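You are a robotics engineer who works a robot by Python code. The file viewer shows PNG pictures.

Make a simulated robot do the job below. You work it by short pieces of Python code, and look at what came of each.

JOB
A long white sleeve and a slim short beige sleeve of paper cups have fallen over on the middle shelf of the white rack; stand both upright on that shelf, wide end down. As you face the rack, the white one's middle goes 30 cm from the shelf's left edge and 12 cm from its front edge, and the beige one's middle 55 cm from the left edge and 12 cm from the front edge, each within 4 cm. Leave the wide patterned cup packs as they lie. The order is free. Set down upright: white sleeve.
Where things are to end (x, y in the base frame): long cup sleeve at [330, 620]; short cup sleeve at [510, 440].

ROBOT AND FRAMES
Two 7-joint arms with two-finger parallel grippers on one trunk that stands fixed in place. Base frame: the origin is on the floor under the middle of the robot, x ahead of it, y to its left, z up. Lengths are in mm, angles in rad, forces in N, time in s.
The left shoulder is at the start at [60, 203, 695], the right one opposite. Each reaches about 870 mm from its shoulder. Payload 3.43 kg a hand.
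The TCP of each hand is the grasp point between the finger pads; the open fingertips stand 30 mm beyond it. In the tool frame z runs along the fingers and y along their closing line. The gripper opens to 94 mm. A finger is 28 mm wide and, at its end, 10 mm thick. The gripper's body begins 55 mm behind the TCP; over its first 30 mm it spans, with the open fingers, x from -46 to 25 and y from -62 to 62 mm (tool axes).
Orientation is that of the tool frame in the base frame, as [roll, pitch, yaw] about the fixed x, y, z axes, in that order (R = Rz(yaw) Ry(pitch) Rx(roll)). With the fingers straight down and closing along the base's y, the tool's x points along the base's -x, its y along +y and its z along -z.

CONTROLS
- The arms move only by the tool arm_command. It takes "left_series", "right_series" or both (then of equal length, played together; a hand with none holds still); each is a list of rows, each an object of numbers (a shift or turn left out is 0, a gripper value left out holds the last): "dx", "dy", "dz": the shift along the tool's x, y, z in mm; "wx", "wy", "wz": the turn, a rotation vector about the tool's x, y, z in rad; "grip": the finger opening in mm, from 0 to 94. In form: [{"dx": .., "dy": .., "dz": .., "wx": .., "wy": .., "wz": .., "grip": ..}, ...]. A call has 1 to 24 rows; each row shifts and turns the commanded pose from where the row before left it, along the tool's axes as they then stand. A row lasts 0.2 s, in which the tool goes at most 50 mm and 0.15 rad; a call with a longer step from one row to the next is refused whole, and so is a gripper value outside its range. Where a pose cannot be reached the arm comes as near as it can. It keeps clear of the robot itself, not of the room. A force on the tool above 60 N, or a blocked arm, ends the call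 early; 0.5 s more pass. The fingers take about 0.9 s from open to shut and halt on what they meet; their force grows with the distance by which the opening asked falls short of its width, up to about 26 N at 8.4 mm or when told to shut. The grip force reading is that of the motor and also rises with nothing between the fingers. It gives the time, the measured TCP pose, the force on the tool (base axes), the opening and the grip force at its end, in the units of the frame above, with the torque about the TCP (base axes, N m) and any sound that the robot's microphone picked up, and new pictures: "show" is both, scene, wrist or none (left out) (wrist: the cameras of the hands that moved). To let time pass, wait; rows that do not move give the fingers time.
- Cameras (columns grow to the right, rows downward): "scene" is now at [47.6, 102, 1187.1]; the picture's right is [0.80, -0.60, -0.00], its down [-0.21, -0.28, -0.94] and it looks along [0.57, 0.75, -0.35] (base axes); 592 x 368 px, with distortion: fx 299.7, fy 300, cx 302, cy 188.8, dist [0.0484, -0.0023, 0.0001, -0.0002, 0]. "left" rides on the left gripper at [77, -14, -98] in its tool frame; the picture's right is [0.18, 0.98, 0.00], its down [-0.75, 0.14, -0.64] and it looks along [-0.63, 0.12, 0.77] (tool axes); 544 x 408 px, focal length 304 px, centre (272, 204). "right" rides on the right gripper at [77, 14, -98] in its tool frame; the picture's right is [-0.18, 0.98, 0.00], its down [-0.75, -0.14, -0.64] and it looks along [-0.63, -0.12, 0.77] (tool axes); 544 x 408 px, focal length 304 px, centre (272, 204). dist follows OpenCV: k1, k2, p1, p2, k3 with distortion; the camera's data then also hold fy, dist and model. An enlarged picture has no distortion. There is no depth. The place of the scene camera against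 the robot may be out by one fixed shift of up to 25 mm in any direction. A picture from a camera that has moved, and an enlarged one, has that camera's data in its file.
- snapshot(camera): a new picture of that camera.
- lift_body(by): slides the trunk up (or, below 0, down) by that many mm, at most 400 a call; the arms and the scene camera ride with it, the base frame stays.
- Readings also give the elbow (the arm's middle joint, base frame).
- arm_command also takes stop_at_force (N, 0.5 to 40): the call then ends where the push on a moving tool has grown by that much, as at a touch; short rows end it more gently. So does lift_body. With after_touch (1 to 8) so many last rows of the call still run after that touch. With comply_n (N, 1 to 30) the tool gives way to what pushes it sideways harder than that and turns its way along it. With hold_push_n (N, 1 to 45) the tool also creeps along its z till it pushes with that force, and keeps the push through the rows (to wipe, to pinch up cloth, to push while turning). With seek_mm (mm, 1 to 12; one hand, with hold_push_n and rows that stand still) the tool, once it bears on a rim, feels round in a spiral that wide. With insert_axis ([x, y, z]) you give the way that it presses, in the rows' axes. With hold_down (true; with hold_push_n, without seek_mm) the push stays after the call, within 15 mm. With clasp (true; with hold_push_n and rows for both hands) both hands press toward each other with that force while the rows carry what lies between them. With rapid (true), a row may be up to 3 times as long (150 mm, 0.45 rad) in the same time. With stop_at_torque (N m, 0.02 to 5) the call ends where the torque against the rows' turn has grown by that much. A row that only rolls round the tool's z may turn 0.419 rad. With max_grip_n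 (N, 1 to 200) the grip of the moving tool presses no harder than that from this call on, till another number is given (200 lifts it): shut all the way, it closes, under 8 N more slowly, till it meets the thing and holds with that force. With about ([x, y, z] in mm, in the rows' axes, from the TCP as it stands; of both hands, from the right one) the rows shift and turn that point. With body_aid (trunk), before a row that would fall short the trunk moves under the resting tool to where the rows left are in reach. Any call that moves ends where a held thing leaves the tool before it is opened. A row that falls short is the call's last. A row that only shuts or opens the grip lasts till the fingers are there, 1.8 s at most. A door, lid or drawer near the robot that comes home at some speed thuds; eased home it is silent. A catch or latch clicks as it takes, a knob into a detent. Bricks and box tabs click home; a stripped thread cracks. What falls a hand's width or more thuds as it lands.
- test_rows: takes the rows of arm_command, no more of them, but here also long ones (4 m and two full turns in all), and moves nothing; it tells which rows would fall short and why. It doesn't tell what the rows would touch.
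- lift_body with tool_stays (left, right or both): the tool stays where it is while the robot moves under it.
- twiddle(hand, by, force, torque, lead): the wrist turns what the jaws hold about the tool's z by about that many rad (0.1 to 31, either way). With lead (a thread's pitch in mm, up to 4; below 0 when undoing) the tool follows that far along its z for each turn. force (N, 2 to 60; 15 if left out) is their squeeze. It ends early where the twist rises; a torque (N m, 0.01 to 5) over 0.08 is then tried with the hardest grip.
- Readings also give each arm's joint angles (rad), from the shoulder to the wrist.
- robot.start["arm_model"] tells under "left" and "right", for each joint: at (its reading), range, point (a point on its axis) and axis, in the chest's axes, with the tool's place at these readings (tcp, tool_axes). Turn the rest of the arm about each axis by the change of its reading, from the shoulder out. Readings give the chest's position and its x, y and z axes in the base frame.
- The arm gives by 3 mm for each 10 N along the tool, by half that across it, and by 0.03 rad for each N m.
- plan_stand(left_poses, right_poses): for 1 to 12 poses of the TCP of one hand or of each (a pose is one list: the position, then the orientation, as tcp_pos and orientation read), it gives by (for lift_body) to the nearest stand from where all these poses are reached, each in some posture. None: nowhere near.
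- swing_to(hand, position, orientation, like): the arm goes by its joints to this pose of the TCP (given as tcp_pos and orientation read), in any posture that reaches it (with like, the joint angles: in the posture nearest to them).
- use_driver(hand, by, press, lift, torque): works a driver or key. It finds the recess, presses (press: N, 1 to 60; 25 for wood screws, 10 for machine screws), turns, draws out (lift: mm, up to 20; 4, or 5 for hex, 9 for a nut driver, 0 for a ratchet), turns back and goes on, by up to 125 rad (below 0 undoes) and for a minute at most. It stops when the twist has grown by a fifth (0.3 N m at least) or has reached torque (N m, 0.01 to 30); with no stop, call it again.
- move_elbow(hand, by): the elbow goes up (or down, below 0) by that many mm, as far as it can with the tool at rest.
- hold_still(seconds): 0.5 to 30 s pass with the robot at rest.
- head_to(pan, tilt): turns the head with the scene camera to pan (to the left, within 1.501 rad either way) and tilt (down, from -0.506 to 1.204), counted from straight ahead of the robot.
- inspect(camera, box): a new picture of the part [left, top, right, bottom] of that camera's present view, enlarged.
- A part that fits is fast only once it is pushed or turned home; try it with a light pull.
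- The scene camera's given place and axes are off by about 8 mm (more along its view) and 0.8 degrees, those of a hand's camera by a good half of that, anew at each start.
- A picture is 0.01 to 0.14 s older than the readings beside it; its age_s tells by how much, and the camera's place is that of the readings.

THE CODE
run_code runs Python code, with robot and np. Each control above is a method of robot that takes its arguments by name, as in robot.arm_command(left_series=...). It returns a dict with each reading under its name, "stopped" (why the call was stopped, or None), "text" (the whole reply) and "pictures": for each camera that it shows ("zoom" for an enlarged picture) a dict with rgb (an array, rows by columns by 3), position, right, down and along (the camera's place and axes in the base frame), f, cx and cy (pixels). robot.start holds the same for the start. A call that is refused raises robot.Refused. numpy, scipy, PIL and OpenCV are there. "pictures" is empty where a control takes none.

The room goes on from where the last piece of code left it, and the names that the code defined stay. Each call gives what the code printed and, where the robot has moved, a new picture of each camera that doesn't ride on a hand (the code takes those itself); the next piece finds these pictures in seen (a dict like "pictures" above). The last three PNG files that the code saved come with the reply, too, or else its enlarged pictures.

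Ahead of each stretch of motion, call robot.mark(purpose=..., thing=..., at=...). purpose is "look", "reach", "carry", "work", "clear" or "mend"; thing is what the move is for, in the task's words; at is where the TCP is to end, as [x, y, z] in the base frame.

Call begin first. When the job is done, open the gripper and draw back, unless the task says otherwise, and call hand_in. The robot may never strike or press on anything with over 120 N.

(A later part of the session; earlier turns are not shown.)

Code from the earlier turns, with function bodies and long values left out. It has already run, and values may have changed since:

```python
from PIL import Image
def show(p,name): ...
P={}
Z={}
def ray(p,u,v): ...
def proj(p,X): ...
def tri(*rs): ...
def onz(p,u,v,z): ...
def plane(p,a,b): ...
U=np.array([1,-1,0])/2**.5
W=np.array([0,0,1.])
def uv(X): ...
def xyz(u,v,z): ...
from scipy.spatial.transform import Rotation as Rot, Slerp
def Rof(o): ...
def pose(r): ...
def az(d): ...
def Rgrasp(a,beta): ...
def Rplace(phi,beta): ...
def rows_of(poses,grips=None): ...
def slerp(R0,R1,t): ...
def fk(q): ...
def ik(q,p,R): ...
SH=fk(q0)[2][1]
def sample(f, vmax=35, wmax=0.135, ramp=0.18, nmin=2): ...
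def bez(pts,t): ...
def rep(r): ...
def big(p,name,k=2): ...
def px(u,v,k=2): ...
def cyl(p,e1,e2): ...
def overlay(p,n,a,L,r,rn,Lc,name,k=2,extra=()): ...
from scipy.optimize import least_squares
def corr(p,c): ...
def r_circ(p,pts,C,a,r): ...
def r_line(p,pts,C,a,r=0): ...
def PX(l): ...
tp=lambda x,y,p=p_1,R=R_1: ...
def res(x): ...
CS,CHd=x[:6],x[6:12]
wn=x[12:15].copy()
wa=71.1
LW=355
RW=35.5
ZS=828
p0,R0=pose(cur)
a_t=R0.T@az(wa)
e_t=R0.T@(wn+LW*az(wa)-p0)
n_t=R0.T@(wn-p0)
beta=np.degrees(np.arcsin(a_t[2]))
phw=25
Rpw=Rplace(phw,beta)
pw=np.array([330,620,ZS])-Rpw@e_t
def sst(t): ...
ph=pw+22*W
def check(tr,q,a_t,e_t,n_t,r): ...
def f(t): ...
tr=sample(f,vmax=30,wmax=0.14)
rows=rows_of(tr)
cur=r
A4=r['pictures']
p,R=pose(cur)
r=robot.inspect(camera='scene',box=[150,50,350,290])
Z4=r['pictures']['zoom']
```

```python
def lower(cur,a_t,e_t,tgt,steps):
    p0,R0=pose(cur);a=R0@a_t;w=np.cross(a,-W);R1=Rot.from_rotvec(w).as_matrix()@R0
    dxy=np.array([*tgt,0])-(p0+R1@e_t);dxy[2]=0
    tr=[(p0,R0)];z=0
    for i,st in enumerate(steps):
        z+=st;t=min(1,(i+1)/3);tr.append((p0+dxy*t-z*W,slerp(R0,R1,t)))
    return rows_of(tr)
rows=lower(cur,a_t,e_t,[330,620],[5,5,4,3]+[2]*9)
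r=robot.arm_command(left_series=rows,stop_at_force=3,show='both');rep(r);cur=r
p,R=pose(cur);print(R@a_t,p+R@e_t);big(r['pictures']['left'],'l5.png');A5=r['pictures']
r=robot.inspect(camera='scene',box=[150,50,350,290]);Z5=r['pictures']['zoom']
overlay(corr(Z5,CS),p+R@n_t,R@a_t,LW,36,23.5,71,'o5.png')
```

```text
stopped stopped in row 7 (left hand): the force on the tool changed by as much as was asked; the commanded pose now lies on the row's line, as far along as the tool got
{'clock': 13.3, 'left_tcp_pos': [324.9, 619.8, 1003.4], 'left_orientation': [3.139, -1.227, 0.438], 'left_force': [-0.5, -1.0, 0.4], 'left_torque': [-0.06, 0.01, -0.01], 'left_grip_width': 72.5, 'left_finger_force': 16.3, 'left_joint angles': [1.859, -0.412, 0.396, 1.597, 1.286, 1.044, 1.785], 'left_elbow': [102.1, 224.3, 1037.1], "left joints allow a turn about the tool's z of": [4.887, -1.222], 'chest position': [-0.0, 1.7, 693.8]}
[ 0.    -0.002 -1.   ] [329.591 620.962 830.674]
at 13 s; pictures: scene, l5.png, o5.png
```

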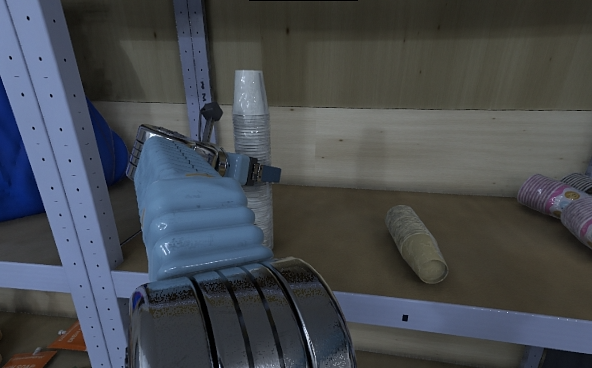

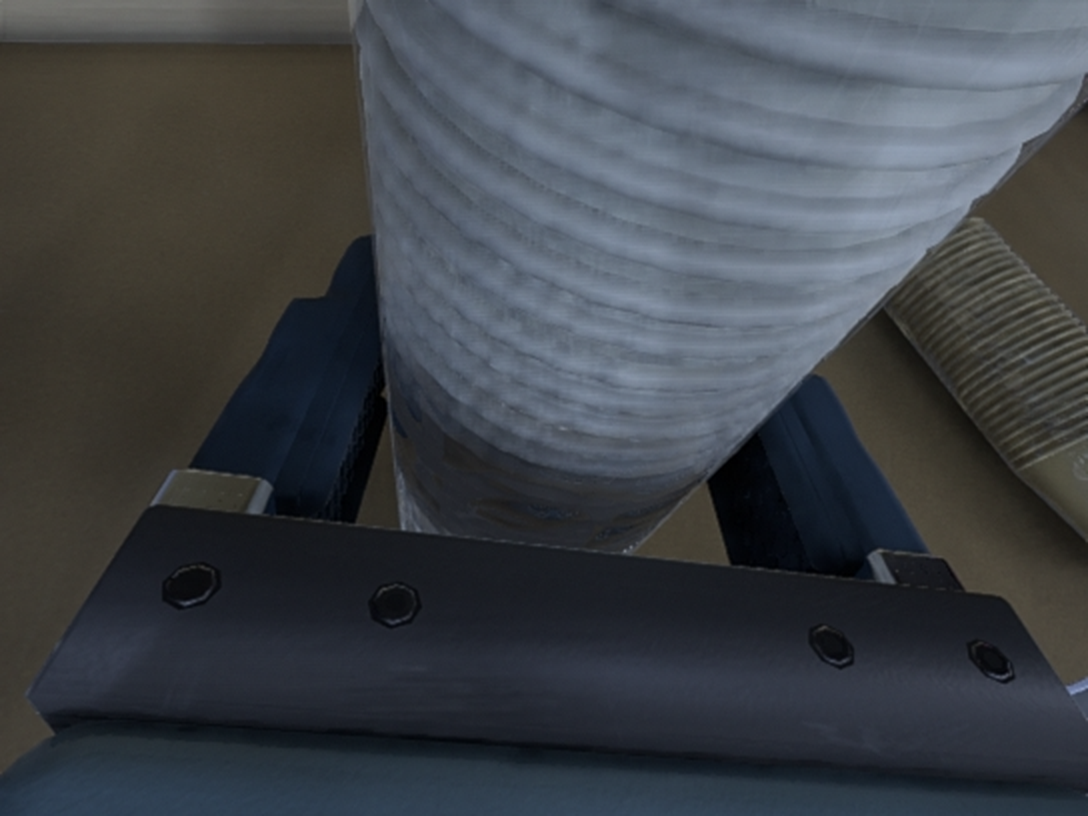

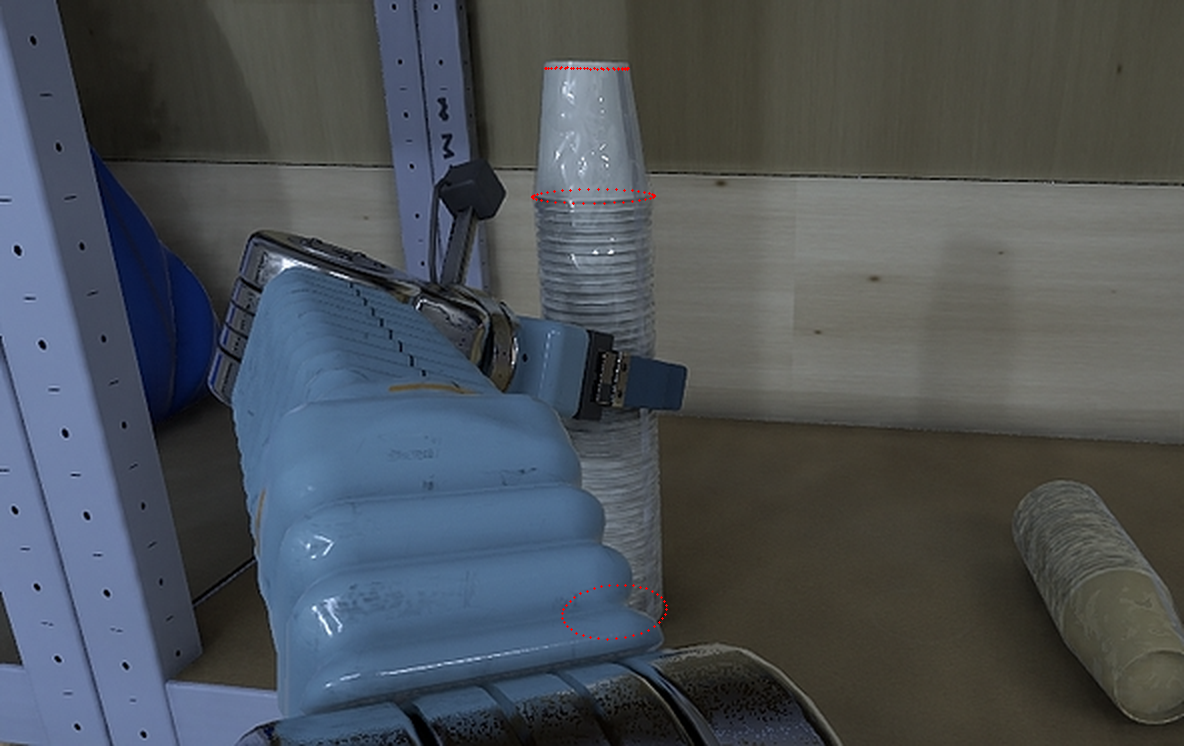

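```python
sb=corr(Z['b'],CS);l4=corr(A4['left'],CHd);l5=corr(A5['left'],CHd)
def resb(x):
    n=x[:3];a=az(x[3]);L,r,rn,Lc=x[4:8]
    o=[[(n[2]-r-ZS)/1.5]]
    o.append(r_circ(sb,[(358,236),(406,270),(355,315),(309,282)],n,a,rn)/3)
    o.append(r_circ(sb,[(310,145),(265,168),(252,205),(365,172)],n+Lc*a,a,r)/3)
    o.append(r_circ(sb,[(245,51),(205,72),(197,100),(280,59)],n+L*a,a,r)/3)
    o.append(r_line(sb,[(200,118),(252,222),(290,68),(365,165)],n,a,r)/3)
    o.append(r_line(l4,PX([(866,323),(993,484),(962,243),(1086,373)]),n,a,r))
    o.append(r_line(l5,PX([(886,308),(1015,470),(984,222),(1086,325)]),n,a,r))
    o.append(r_circ(l4,PX([(1040,458),(1086,436)]),n+Lc*a,a,r))
    o.append(r_circ(l4,PX([(950,240)]),n+L*a,a,r));o.append(r_circ(l5,PX([(975,218)]),n+L*a,a,r))
    return np.concatenate(o)
sol=least_squares(resb,[510,322,861,51,210,33,23,75]);xb=sol.x;print(xb,sol.fun.round(1))
bn=xb[:3].copy();ba=xb[3];LB=xb[4];RB=xb[5]
overlay(sb,bn,az(ba),LB,RB,xb[6],xb[7],'ob.png');overlay(l5,bn,az(ba),LB,RB,xb[6],xb[7],'ob2.png')
gb=bn+(LB/2+4)*az(ba)+7*W;Rb=Rgrasp(ba,18)
p0,R0=pose(cur)
pr=p0-95*az(phw)
tr1=sample(lambda t:(p0+(pr-p0)*t,R0),vmax=28)
pg=gb-75*az(ba)+90*W
f2=lambda t:(bez([pr,pr-85*az(phw),xyz(40,500,1020),pg],t),slerp(R0,Rb,sst((t-0.05)/0.95)))
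tr2=sample(f2,vmax=42,wmax=0.145)
# hand hull points, tool axes
HP=np.array([[x,y,z] for x in(-14,14) for y in(-60,60) for z in(30,-20)]+[[x,y,z] for x in(-46,25) for y in(-65,0,65) for z in(-55,-85,-120)]+[[x,y,z] for x in(60,115) for y in(-40,12) for z in(-80,-135)]+[[x,y,-205] for x in(-55,55) for y in(-55,55)])
q=np.array(cur['left_joint angles'])
for p,R in tr1+tr2[1:]:
    H=p+HP@R.T;q,er=ik(q,p,R);pts=fk(q)[2]
    print(uv(p).round(),'gap white',round(np.hypot(H[:,0]-330,H[:,1]-621).min()-36),'zmin',round(H[:,2].min()),'umin',round((H@U).min()),'wr',uv(p-205*R[:,2]).round(),round(np.linalg.norm(p-205*R[:,2]-SH)),'el',uv(pts[3]).round(),q.round(1),round(er,3))
print(len(tr1)-1,len(tr2)-1)
print(robot.test_rows(left_series=rows_of([tr1[0]]+tr2[:1]+tr2[2:]))['text'])
```

```text
[512.149 321.6   862.025  51.428 209.177  35.227  24.427  74.797] [-0.8 -0.2 -0.3  0.1  0.3 -0.  -0.5 -1.1 -0.6  0.   0.3 -0.4  0.1  0.1
  0.3  0.2  0.5  0.8  0.6 -0.2  0.3 -0.1 -0.  -0.   0.7  0.2  0.1  0.5
 -0.7]
[-209.  668. 1003.] gap white 7 zmin 979 umin -333 wr [-275.  487. 1072.] 513 el [ -85.  233. 1037.] [ 1.9 -0.4  0.4  1.6  1.3  1.   1.8] 0.0
[-213.  657. 1003.] gap white 19 zmin 979 umin -337 wr [-279.  476. 1072.] 508 el [ -80.  229. 1037.] [ 1.9 -0.4  0.4  1.6  1.3  1.1  1.8] 0.0
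[-221.  635. 1003.] gap white 23 zmin 979 umin -345 wr [-287.  453. 1072.] 498 el [ -73.  220. 1038.] [ 1.8 -0.5  0.3  1.7  1.3  1.1  1.7] 0.0
[-229.  612. 1003.] gap white 31 zmin 979 umin -353 wr [-295.  431. 1072.] 490 el [ -66.  212. 1038.] [ 1.8 -0.5  0.2  1.7  1.3  1.2  1.7] 0.0
[-237.  590. 1003.] gap white 45 zmin 979 umin -361 wr [-303.  409. 1072.] 483 el [ -61.  204. 1037.] [ 1.8 -0.5  0.1  1.7  1.3  1.3  1.7] 0.0
[-241.  579. 1003.] gap white 53 zmin 979 umin -365 wr [-307.  397. 1072.] 479 el [ -58.  201. 1037.] [ 1.8 -0.5  0.1  1.8  1.3  1.3  1.7] 0.0
[-241.  559. 1004.] gap white 65 zmin 979 umin -367 wr [-308.  378. 1073.] 473 el [ -51.  193. 1037.] [ 1.8 -0.6  0.1  1.8  1.3  1.3  1.6] 0.0
[-226.  543. 1005.] gap white 58 zmin 974 umin -366 wr [-304.  369. 1079.] 471 el [ -47.  185. 1036.] [ 1.8 -0.6  0.   1.8  1.3  1.4  1.5] 0.0
[-211.  536. 1005.] gap white 50 zmin 969 umin -364 wr [-298.  369. 1086.] 474 el [ -46.  179. 1036.] [ 1.8 -0.6  0.   1.8  1.2  1.4  1.5] 0.0
[-195.  531. 1005.] gap white 45 zmin 964 umin -358 wr [-291.  372. 1093.] 479 el [ -46.  176. 1036.] [ 1.7 -0.6  0.   1.8  1.2  1.5  1.4] 0.0
[-180.  528. 1005.] gap white 45 zmin 959 umin -349 wr [-282.  378. 1101.] 484 el [ -47.  173. 1036.] [ 1.7 -0.6  0.1  1.7  1.1  1.5  1.3] 0.0
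[-165.  526. 1005.] gap white 49 zmin 954 umin -337 wr [-271.  385. 1110.] 490 el [ -47.  170. 1036.] [ 1.7 -0.6  0.1  1.7  1.1  1.5  1.2] 0.0
[-149.  524. 1005.] gap white 54 zmin 950 umin -322 wr [-258.  393. 1119.] 497 el [ -47.  169. 1036.] [ 1.7 -0.6  0.1  1.7  1.   1.6  1.1] 0.0
[-134.  524. 1005.] gap white 65 zmin 947 umin -304 wr [-244.  402. 1128.] 504 el [ -48.  168. 1036.] [ 1.7 -0.6  0.2  1.6  1.   1.6  1.1] 0.0
[-118.  524. 1005.] gap white 79 zmin 945 umin -282 wr [-227.  411. 1137.] 512 el [ -48.  168. 1036.] [ 1.7 -0.6  0.2  1.6  0.9  1.6  1. ] 0.0
[-102.  525. 1004.] gap white 79 zmin 943 umin -257 wr [-208.  421. 1146.] 519 el [ -47.  169. 1036.] [ 1.7 -0.6  0.3  1.6  0.9  1.6  1. ] 0.0
[ -85.  526. 1003.] gap white 83 zmin 942 umin -241 wr [-187.  431. 1154.] 527 el [ -47.  170. 1036.] [ 1.7 -0.6  0.3  1.5  0.8  1.6  0.9] 0.0
[ -69.  528. 1002.] gap white 94 zmin 941 umin -225 wr [-164.  441. 1162.] 535 el [ -46.  173. 1036.] [ 1.7 -0.6  0.4  1.5  0.8  1.6  0.8] 0.0
[ -52.  531. 1001.] gap white 110 zmin 941 umin -206 wr [-140.  451. 1169.] 544 el [ -45.  177. 1036.] [ 1.7 -0.6  0.5  1.4  0.7  1.6  0.8] 0.0
[ -34.  534. 1000.] gap white 124 zmin 942 umin -183 wr [-113.  461. 1174.] 552 el [ -43.  182. 1035.] [ 1.7 -0.6  0.6  1.4  0.6  1.6  0.7] 0.0
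[-17. 538. 998.] gap white 138 zmin 943 umin -158 wr [ -85.  470. 1179.] 561 el [ -40.  189. 1035.] [ 1.7 -0.6  0.7  1.4  0.6  1.6  0.7] 0.0
[  2. 543. 996.] gap white 152 zmin 943 umin -129 wr [ -55.  479. 1182.] 570 el [ -36.  197. 1034.] [ 1.7 -0.6  0.8  1.3  0.5  1.6  0.7] 0.0
[ 21. 549. 993.] gap white 155 zmin 943 umin -98 wr [ -23.  488. 1184.] 579 el [ -29.  208. 1032.] [ 1.8 -0.5  0.9  1.2  0.4  1.6  0.6] 0.0
[ 41. 557. 990.] gap white 163 zmin 943 umin -63 wr [  10.  498. 1183.] 589 el [ -19.  220. 1029.] [ 1.9 -0.5  1.   1.2  0.4  1.7  0.5] 0.0
[ 64. 568. 985.] gap white 176 zmin 942 umin -24 wr [  46.  508. 1180.] 600 el [  -5.  236. 1023.] [ 2.  -0.6  1.2  1.1  0.3  1.7  0.5] 0.0
[ 89. 584. 978.] gap white 197 zmin 940 umin 13 wr [  85.  523. 1174.] 613 el [  15.  256. 1013.] [ 2.1 -0.6  1.3  1.   0.3  1.7  0.4] 0.0
[119. 608. 966.] gap white 224 zmin 933 umin 50 wr [ 124.  546. 1161.] 630 el [  29.  276. 1003.] [ 2.3 -0.6  1.5  0.9  0.3  1.7  0.4] 0.03
[131. 623. 959.] gap white 235 zmin 926 umin 63 wr [ 138.  560. 1154.] 637 el [ 40. 274. 999.] [ 2.3 -0.7  1.6  0.8  0.3  1.7  0.4] 0.071
5 22
every row is in reach
at 13 s; pictures: scene, ob.png, ob2.png
```

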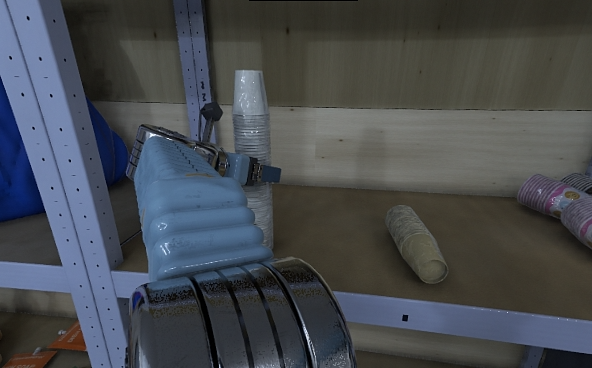

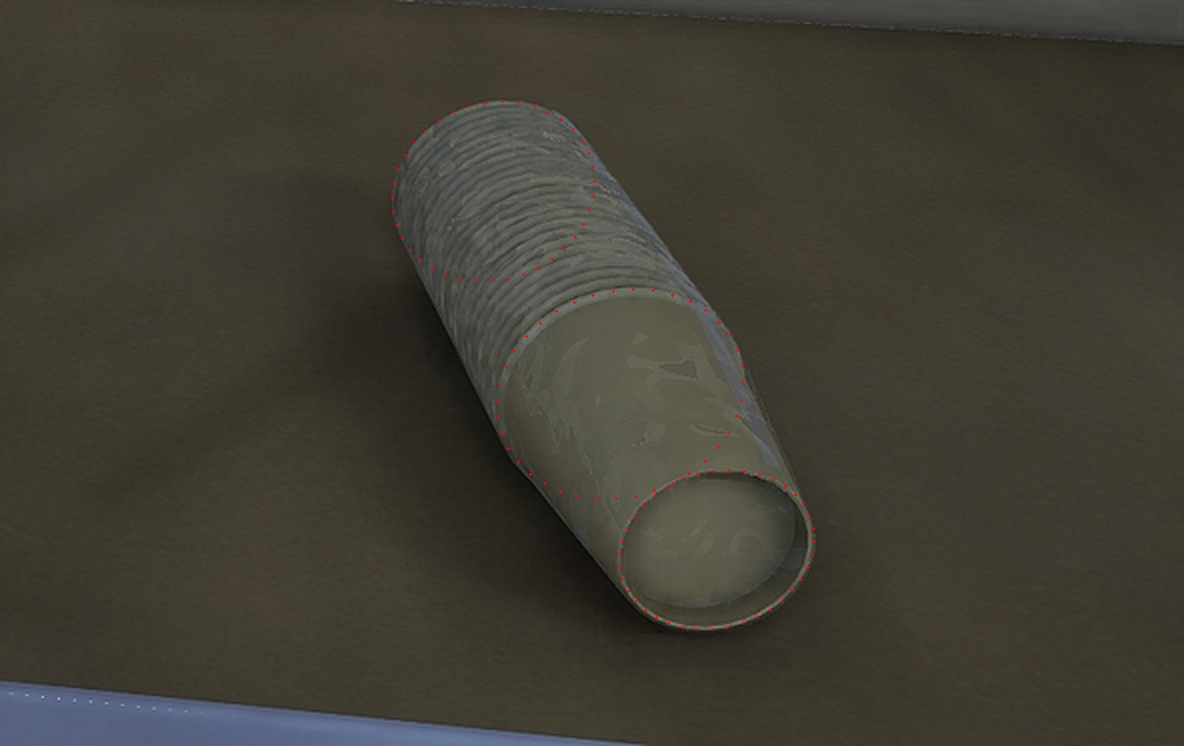

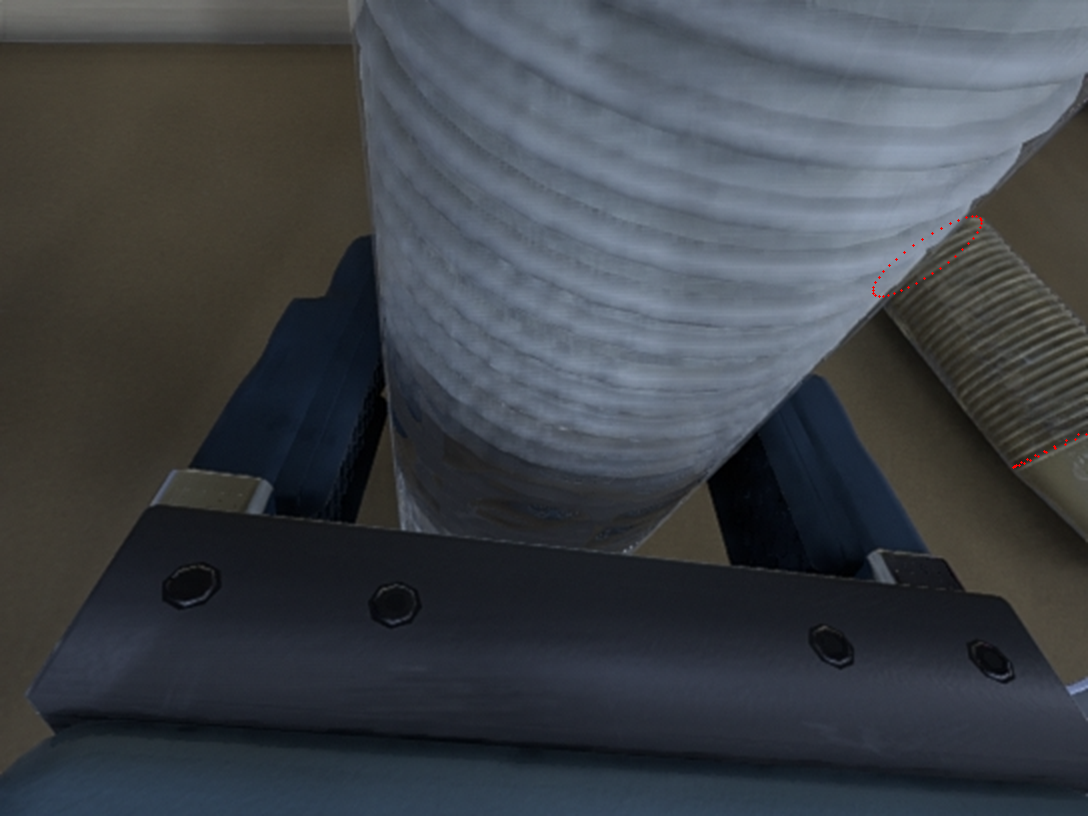

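```python
robot.mark(purpose='clear',thing='long white sleeve',at=[float(v) for v in pr])
rows=[{'grip':79},{'grip':94}]+rows_of(tr1)
r=robot.arm_command(left_series=rows,show='both');rep(r);cur=r;A6=r['pictures'];big(A6['left'],'l6.png')
r=robot.inspect(camera='scene',box=[150,50,350,290]);Z6=r['pictures']['zoom']
overlay(corr(Z6,CS),np.array([330,620,ZS+360.]),-W,360,36,23.5,73,'o6.png')
```

```text
stopped None
{'clock': 15.6, 'left_tcp_pos': [238.4, 579.0, 1004.9], 'left_orientation': [3.138, -1.225, 0.442], 'left_force': [-0.2, -0.4, 0.2], 'left_torque': [0.02, -0.01, 0.02], 'left_grip_width': 93.8, 'left_finger_force': 0.0, 'left_joint angles': [1.81, -0.532, 0.103, 1.747, 1.309, 1.279, 1.686], 'left_elbow': [96.0, 182.8, 1037.0], "left joints allow a turn about the tool's z of": [6.283, -1.222], 'chest position': [-0.1, 1.6, 693.9]}
at 16 s; pictures: scene, l6.png, o6.png
```

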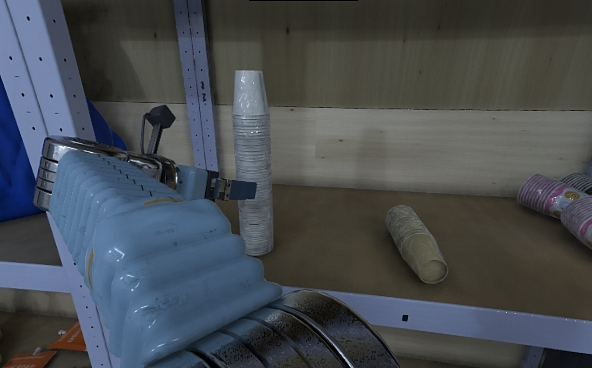

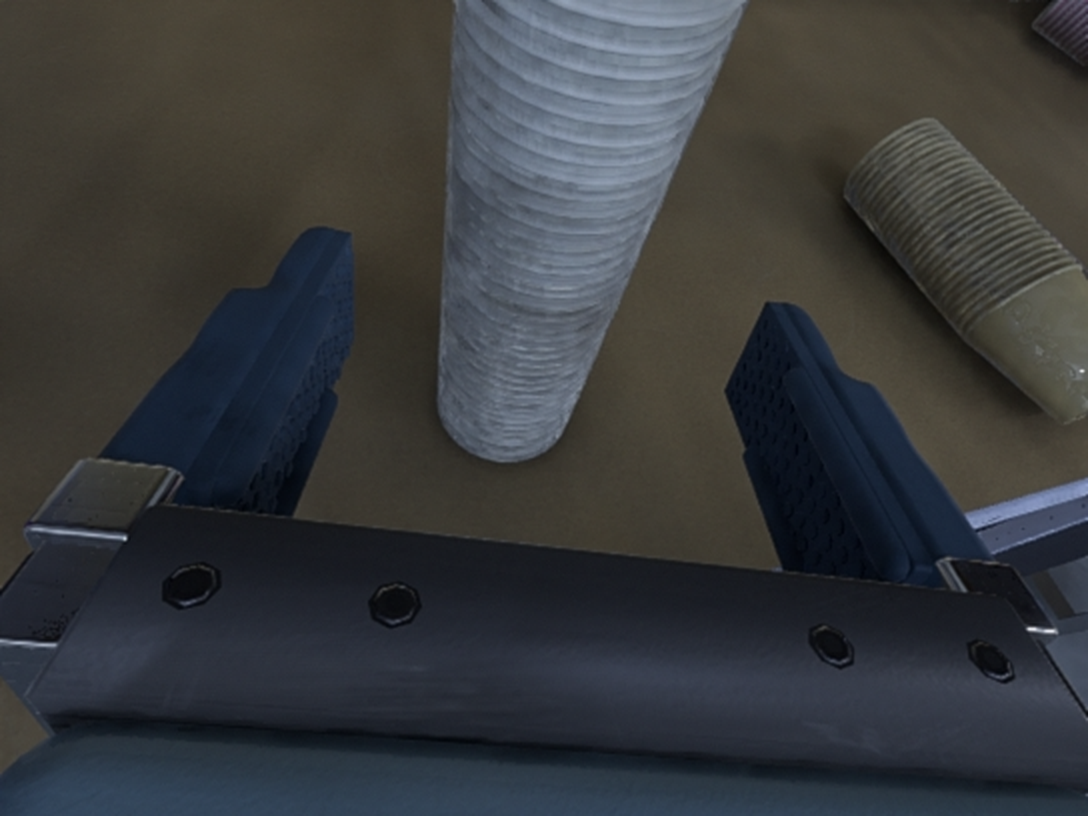

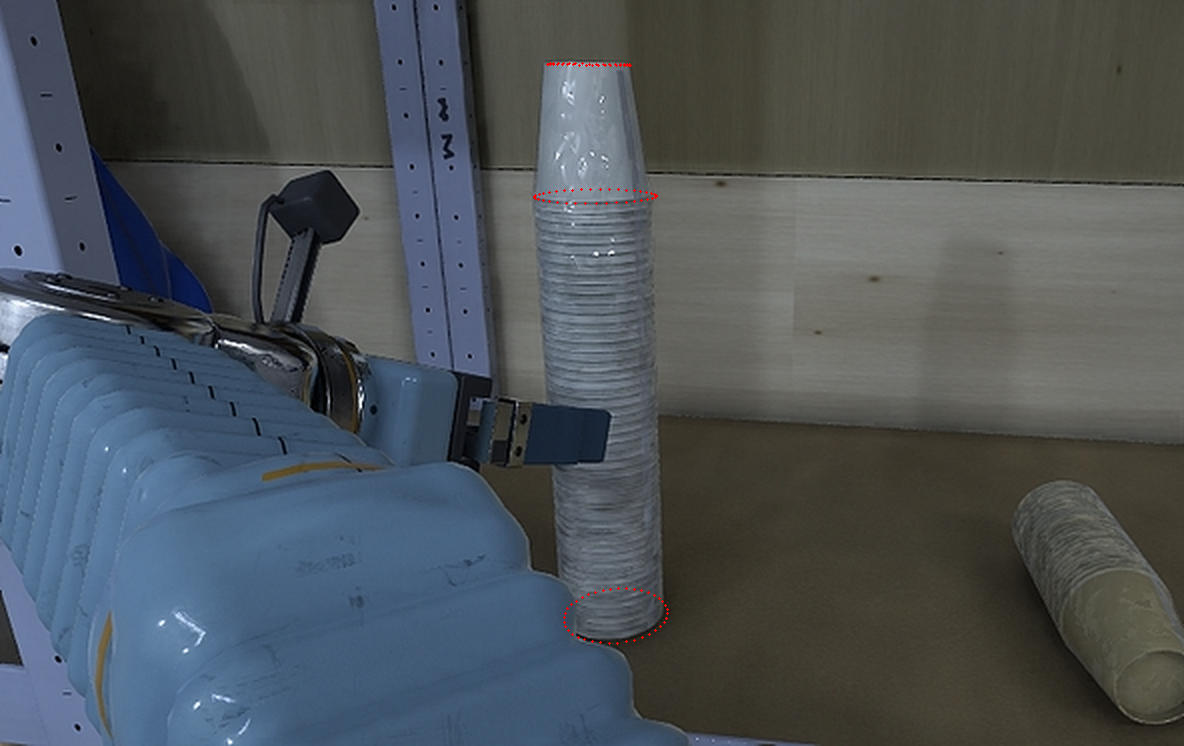

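```python
Rb=Rgrasp(ba,20);gb=bn+109*az(ba)+7*W;pg=gb-75*az(ba)+90*W
p0,R0=pose(cur)
f2=lambda t:(bez([p0,p0-85*az(phw),xyz(40,500,1020),pg],t),slerp(R0,Rb,sst((t-0.05)/0.95)))
tr2=sample(f2,vmax=42,wmax=0.145)
print('gap',min(np.hypot((p+HP@R.T)[:,0]-330,(p+HP@R.T)[:,1]-621).min()-36 for p,R in tr2))
rows=rows_of(tr2);tx=robot.test_rows(left_series=rows_of(tr2+[(gb,Rb)]))['text'];print(len(rows),tx)
if 'every row' in tx:
    robot.mark(purpose='reach',thing='short beige sleeve',at=[float(v) for v in gb])
    r=robot.arm_command(left_series=rows,show='both');rep(r);cur=r;A7=r['pictures'];print(pg)
    overlay(corr(A7['left'],CHd),bn,az(ba),LB,RB,xb[6],xb[7],'o7.png')
```

```text
gap 45.44760433783998
22 every row is in reach
stopped None
{'clock': 22.6, 'left_tcp_pos': [532.0, 345.6, 958.7], 'left_orientation': [-3.142, 0.348, -2.245], 'left_force': [0.0, -1.0, -0.1], 'left_torque': [0.04, 0.0, 0.0], 'left_grip_width': 93.8, 'left_finger_force': 0.0, 'left_joint angles': [-0.094, 0.354, 0.141, 0.84, -0.719, 1.782, 0.862], 'left_elbow': [210.9, 288.9, 993.0], "left joints allow a turn about the tool's z of": [3.84, -2.269], 'chest position': [0.5, 1.6, 693.6]}
[533.348 348.182 959.025]
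at 23 s; pictures: scene, o7.png
```

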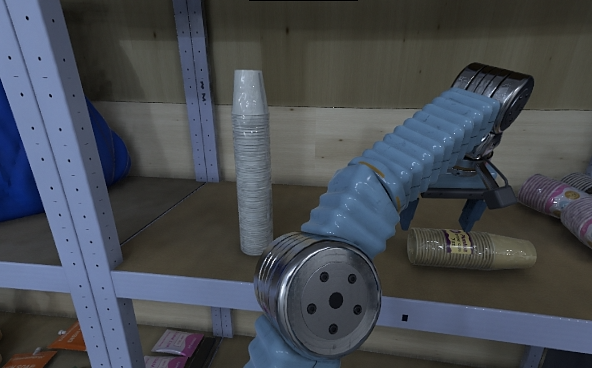

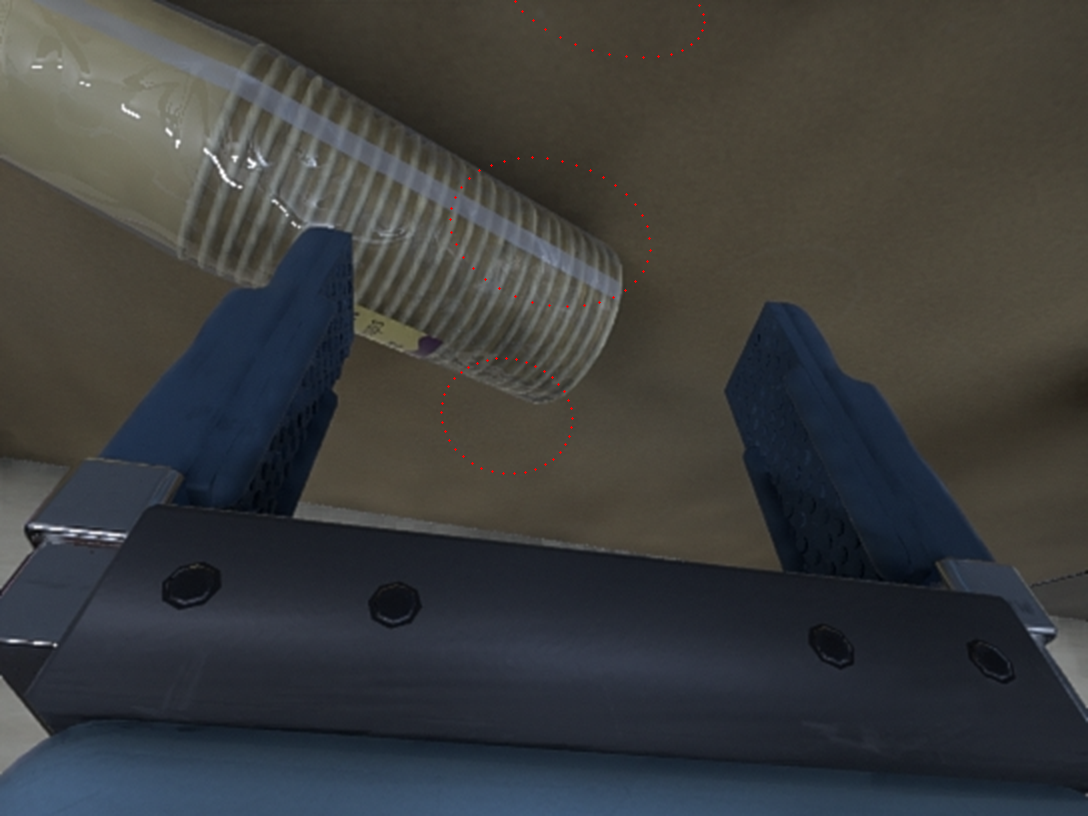

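```python
print(cur['text'])
r=robot.inspect(camera='scene',box=[395,190,555,290]);Z7=r['pictures']['zoom'];big(Z7,'z7.png')
r=robot.snapshot(camera='left');L7=r['pictures']['left'];big(L7,'l7.png')
r=robot.snapshot(camera='scene');S7=r['pictures']['scene']
a=np.concatenate([P['scene']['rgb'][150:280,480:592],S7['rgb'][150:280,480:592]],1)
Image.fromarray(a.astype(np.uint8)).resize((224*5,650),Image.LANCZOS).save('cmp.png')
```

```text
clock: 22.6
left_tcp_pos: [532.0, 345.6, 958.7]
left_orientation: [-3.142, 0.348, -2.245]
left_force: [0.0, -1.0, -0.1]
left_torque: [0.04, 0.0, 0.0]
left_grip_width: 93.8
left_finger_force: 0.0
left_joint angles: [-0.094, 0.354, 0.141, 0.84, -0.719, 1.782, 0.862]
left_elbow: [210.9, 288.9, 993.0]
right_tcp_pos: [311.9, 28.9, 994.7]
right_orientation: [3.141, 0.001, -3.141]
right_force: [0.1, 0.1, -0.2]
right_torque: [-0.05, -0.03, 0.02]
right_grip_width: 94.1
right_finger_force: 0.0
right_joint angles: [-1.211, 0.379, -0.337, 1.038, -0.11, 2.012, 0.846]
right_elbow: [125.2, -168.0, 1029.8]
left joints allow a turn about the tool's z of: [3.84, -2.269]
trunk travel left (down, up): [-250.0, 0.0]
chest position: [0.5, 1.6, 693.6]
chest axes: [[1.0, 0.0, -0.0019], [0.0, 1.0, -0.0009], [0.0019, 0.0009, 1.0]]
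head pan, tilt: [0.923, 0.351]
at 23 s; pictures: z7.png, l7.png, cmp.png
```

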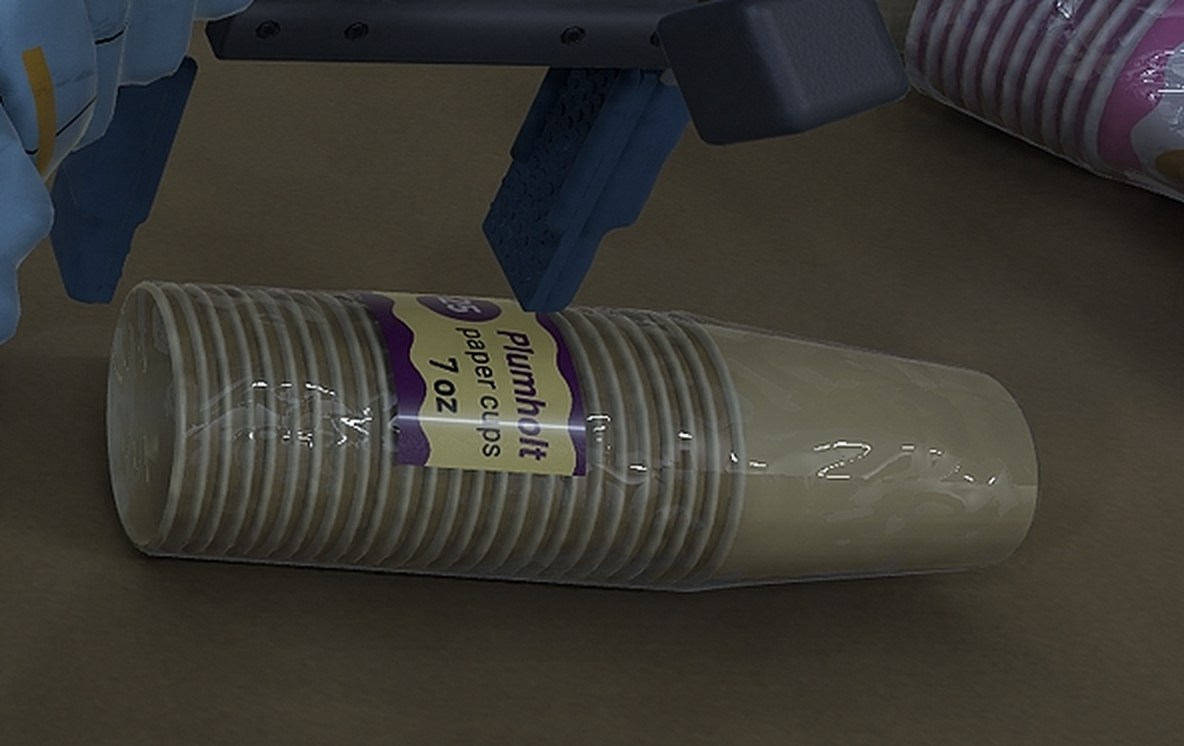

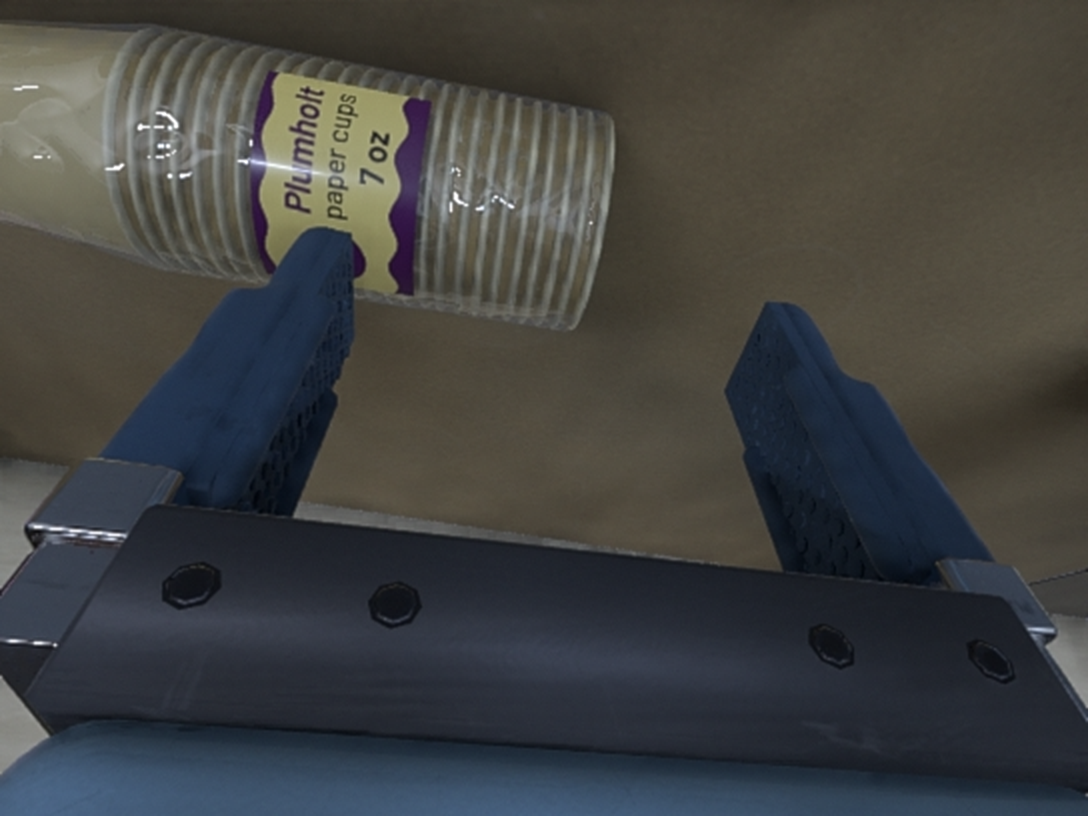

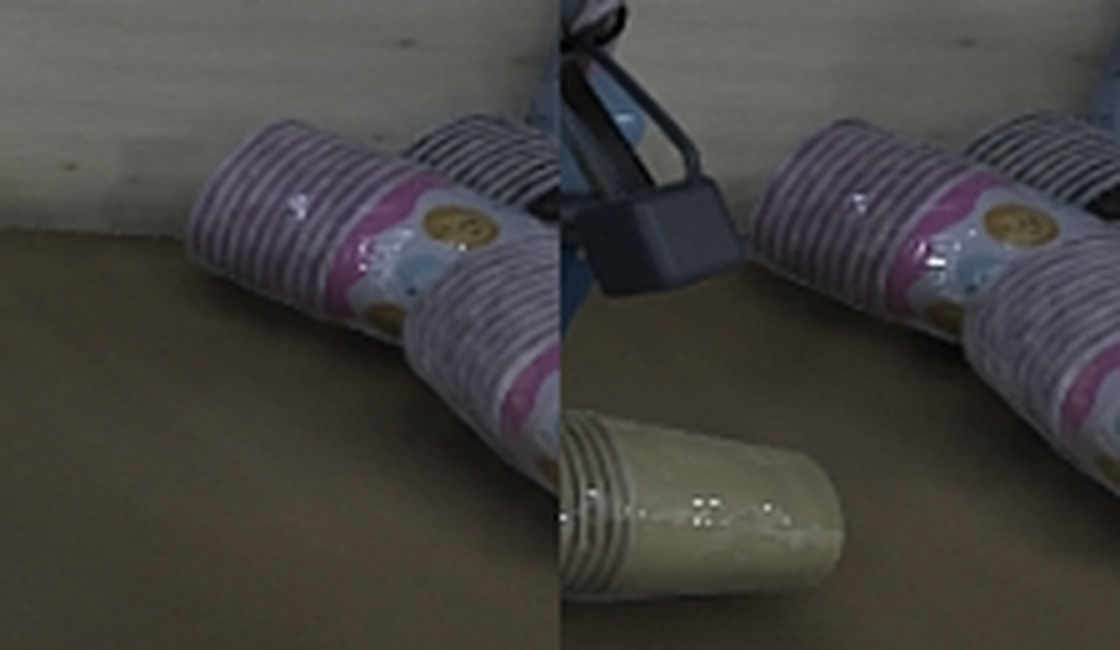

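```python
r=robot.snapshot(camera='left');L8=r['pictures']['left'];print(r.get('clock'),np.abs(L8['rgb'].astype(float)-L7['rgb']).mean())
z7=corr(Z7,CS);l7=corr(L7,CHd)
def resb(x):
    n=x[:3];a=az(x[3]);L,r,rn,Lc=x[4:8]
    o=[[(n[2]-r-ZS)/1.5]]
    o.append(r_circ(z7,PX([(1037,470),(1000,385),(1010,555)]),n,a,rn)/3)
    o.append(r_circ(z7,PX([(745,450),(715,345),(720,560)]),n+Lc*a,a,r)/4)
    o.append(r_circ(z7,PX([(140,283),(108,410),(145,553),(180,410)]),n+L*a,a,r)/3)
    o.append(r_line(z7,PX([(250,286),(660,311),(160,557),(690,591)]),n,a,r)/3)
    o.append(r_line(l7,PX([(160,27),(600,111),(150,266),(560,329)]),n,a,r))
    o.append(r_circ(l7,PX([(612,118),(607,200),(572,329)]),n+L*a,a,r))
    o.append(r_circ(l7,PX([(105,130),(120,220)]),n+Lc*a,a,r)/2)
    return np.concatenate(o)
sol=least_squares(resb,[680,220,862,132,209,35,24,75]);xb=sol.x;print(xb,sol.fun.round(1))
bn=xb[:3].copy();ba=xb[3];LB=xb[4];RB=xb[5]
print(uv(bn),uv(bn+LB*az(ba)),bn+109*az(ba))
overlay(z7,bn,az(ba),LB,RB,xb[6],xb[7],'ob.png');overlay(corr(L8,CHd),bn,az(ba),LB,RB,xb[6],xb[7],'ob2.png')
```

```text
None 4.154405757400999
[ 17778.343 -13502.081    864.168    141.133  22129.632     35.582
  31408.34   21995.627] [ 0.4  3.6 -1.  -2.6 -0.7 -0.  -1.   2.8  0.2 -1.2 -3.2  2.2 -0.2 -2.5
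  0.5 -0.4  1.6 -0.2 -1.1  0.4 -0.8 -1.   0.4  0.5]
[22118.6    3023.774   864.168] [115.624 659.528 864.168] [ 17693.475 -13433.682    864.168]
at 23 s; pictures: ob.png, ob2.png
```

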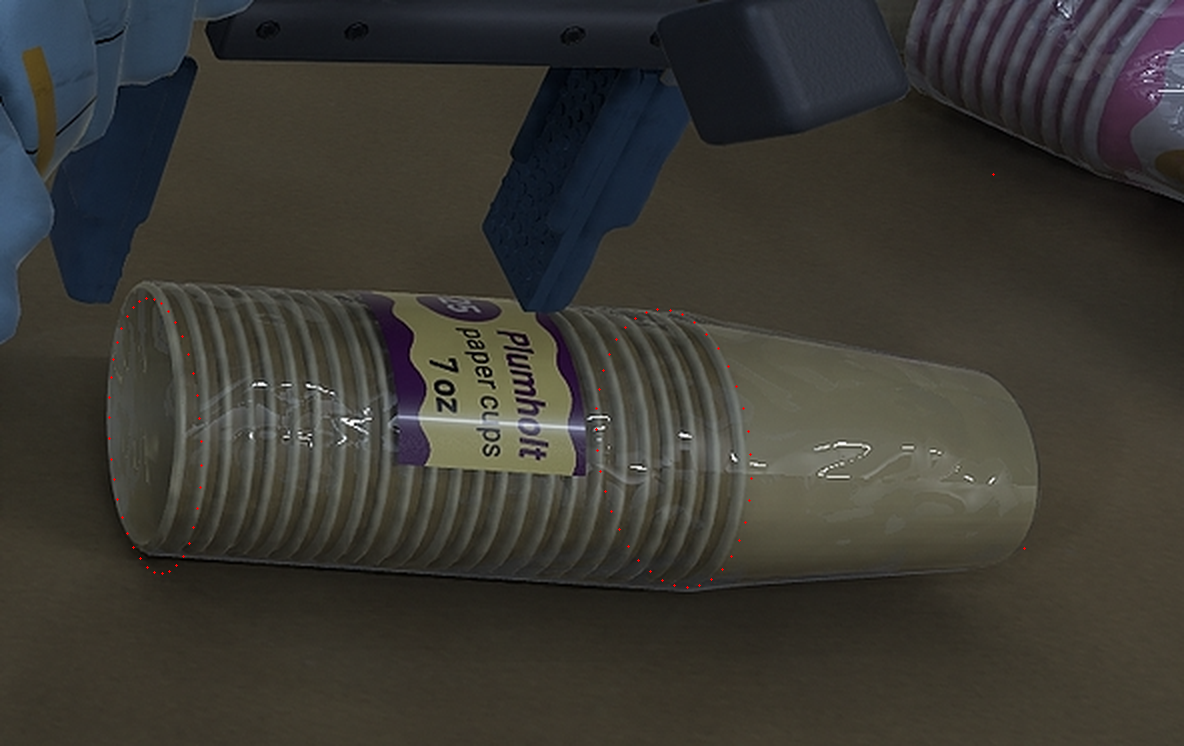

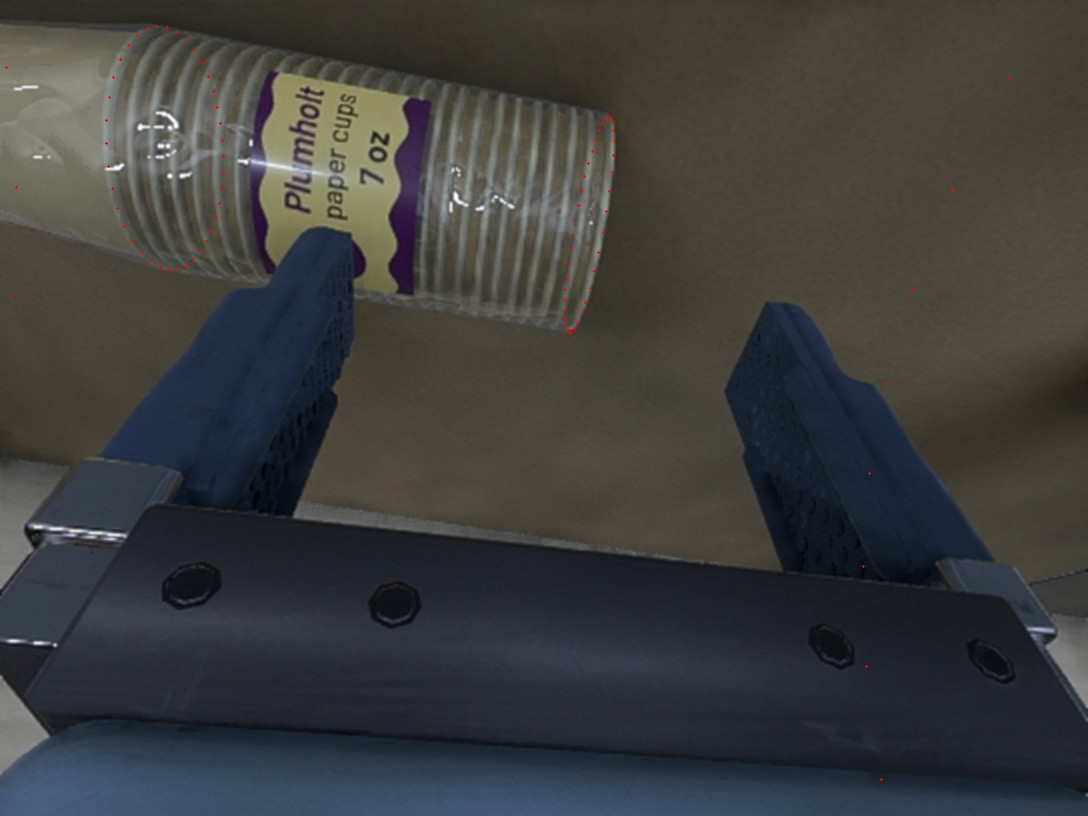

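```python
def resb2(y):
    e=y[:3];a=az(y[3]);return np.r_[resb(np.r_[e-y[4]*a,y[3:]]),(y[4]-209)/3,(y[5]-35.3)/0.5,(y[6]-24.4)/0.5,(y[7]-74.8)/2]
sol=least_squares(resb2,[548,385,863.5,141,209,35.3,24.4,74.8]);y=sol.x;print(y,sol.fun.round(1))
be=y[:3].copy();ba=y[3];LB=y[4];RB=y[5];bn=be-LB*az(ba)
overlay(z7,bn,az(ba),LB,RB,y[6],y[7],'ob.png');overlay(l7,bn,az(ba),LB,RB,y[6],y[7],'ob2.png')
d,t,half,nm=cyl(l7,(px(160,27),px(600,111)),(px(150,266),px(560,329)));print('hand',d,np.degrees(np.arctan2(d[1],d[0])),l7['position']+t*35.3/np.sin(half))
d,t,half,nm2=cyl(z7,(px(250,286),px(660,311)),(px(160,557),px(690,591)));print('scene',d,np.degrees(np.arctan2(d[1],d[0])),np.cross(nm,nm2)/np.linalg.norm(np.cross(nm,nm2)))
# what a joint-space change of posture would have done to the tool in the last call
q=np.array([1.81,-0.532,0.103,1.747,1.309,1.279,1.686]);qe=np.array(cur['left_joint angles'])
for p,R in tr2[:-2]: q,er=ik(q,p,R)
for t in np.linspace(0,1,9): print(uv(fk(q*(1-t)+qe*t)[0]).round())
```

```text
[548.231 384.695 864.092 140.872 210.066  35.503  24.616  75.962] [ 0.4  0.1 -0.7  1.7 -0.8 -0.1 -1.1  2.8  0.3 -1.2 -3.   2.3 -0.  -2.4
  0.4 -0.8  1.8  0.4 -1.   0.5 -0.9 -0.9  0.3  0.4  0.4  0.4  0.4  0.6]
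hand [ 0.79  -0.614 -0.008] -37.853829919304054 [567.317 366.366 865.348]
scene [-0.77   0.636  0.038] 140.4393879807001 [-0.837  0.536  0.106]
[ 89. 584. 978.]
[  50.  551. 1036.]
[   5.  539. 1065.]
[ -31.  548. 1068.]
[ -46.  572. 1053.]
[ -34.  601. 1027.]
[  4. 623. 998.]
[ 62. 632. 974.]
[133. 620. 961.]
at 23 s; pictures: ob.png, ob2.png
```

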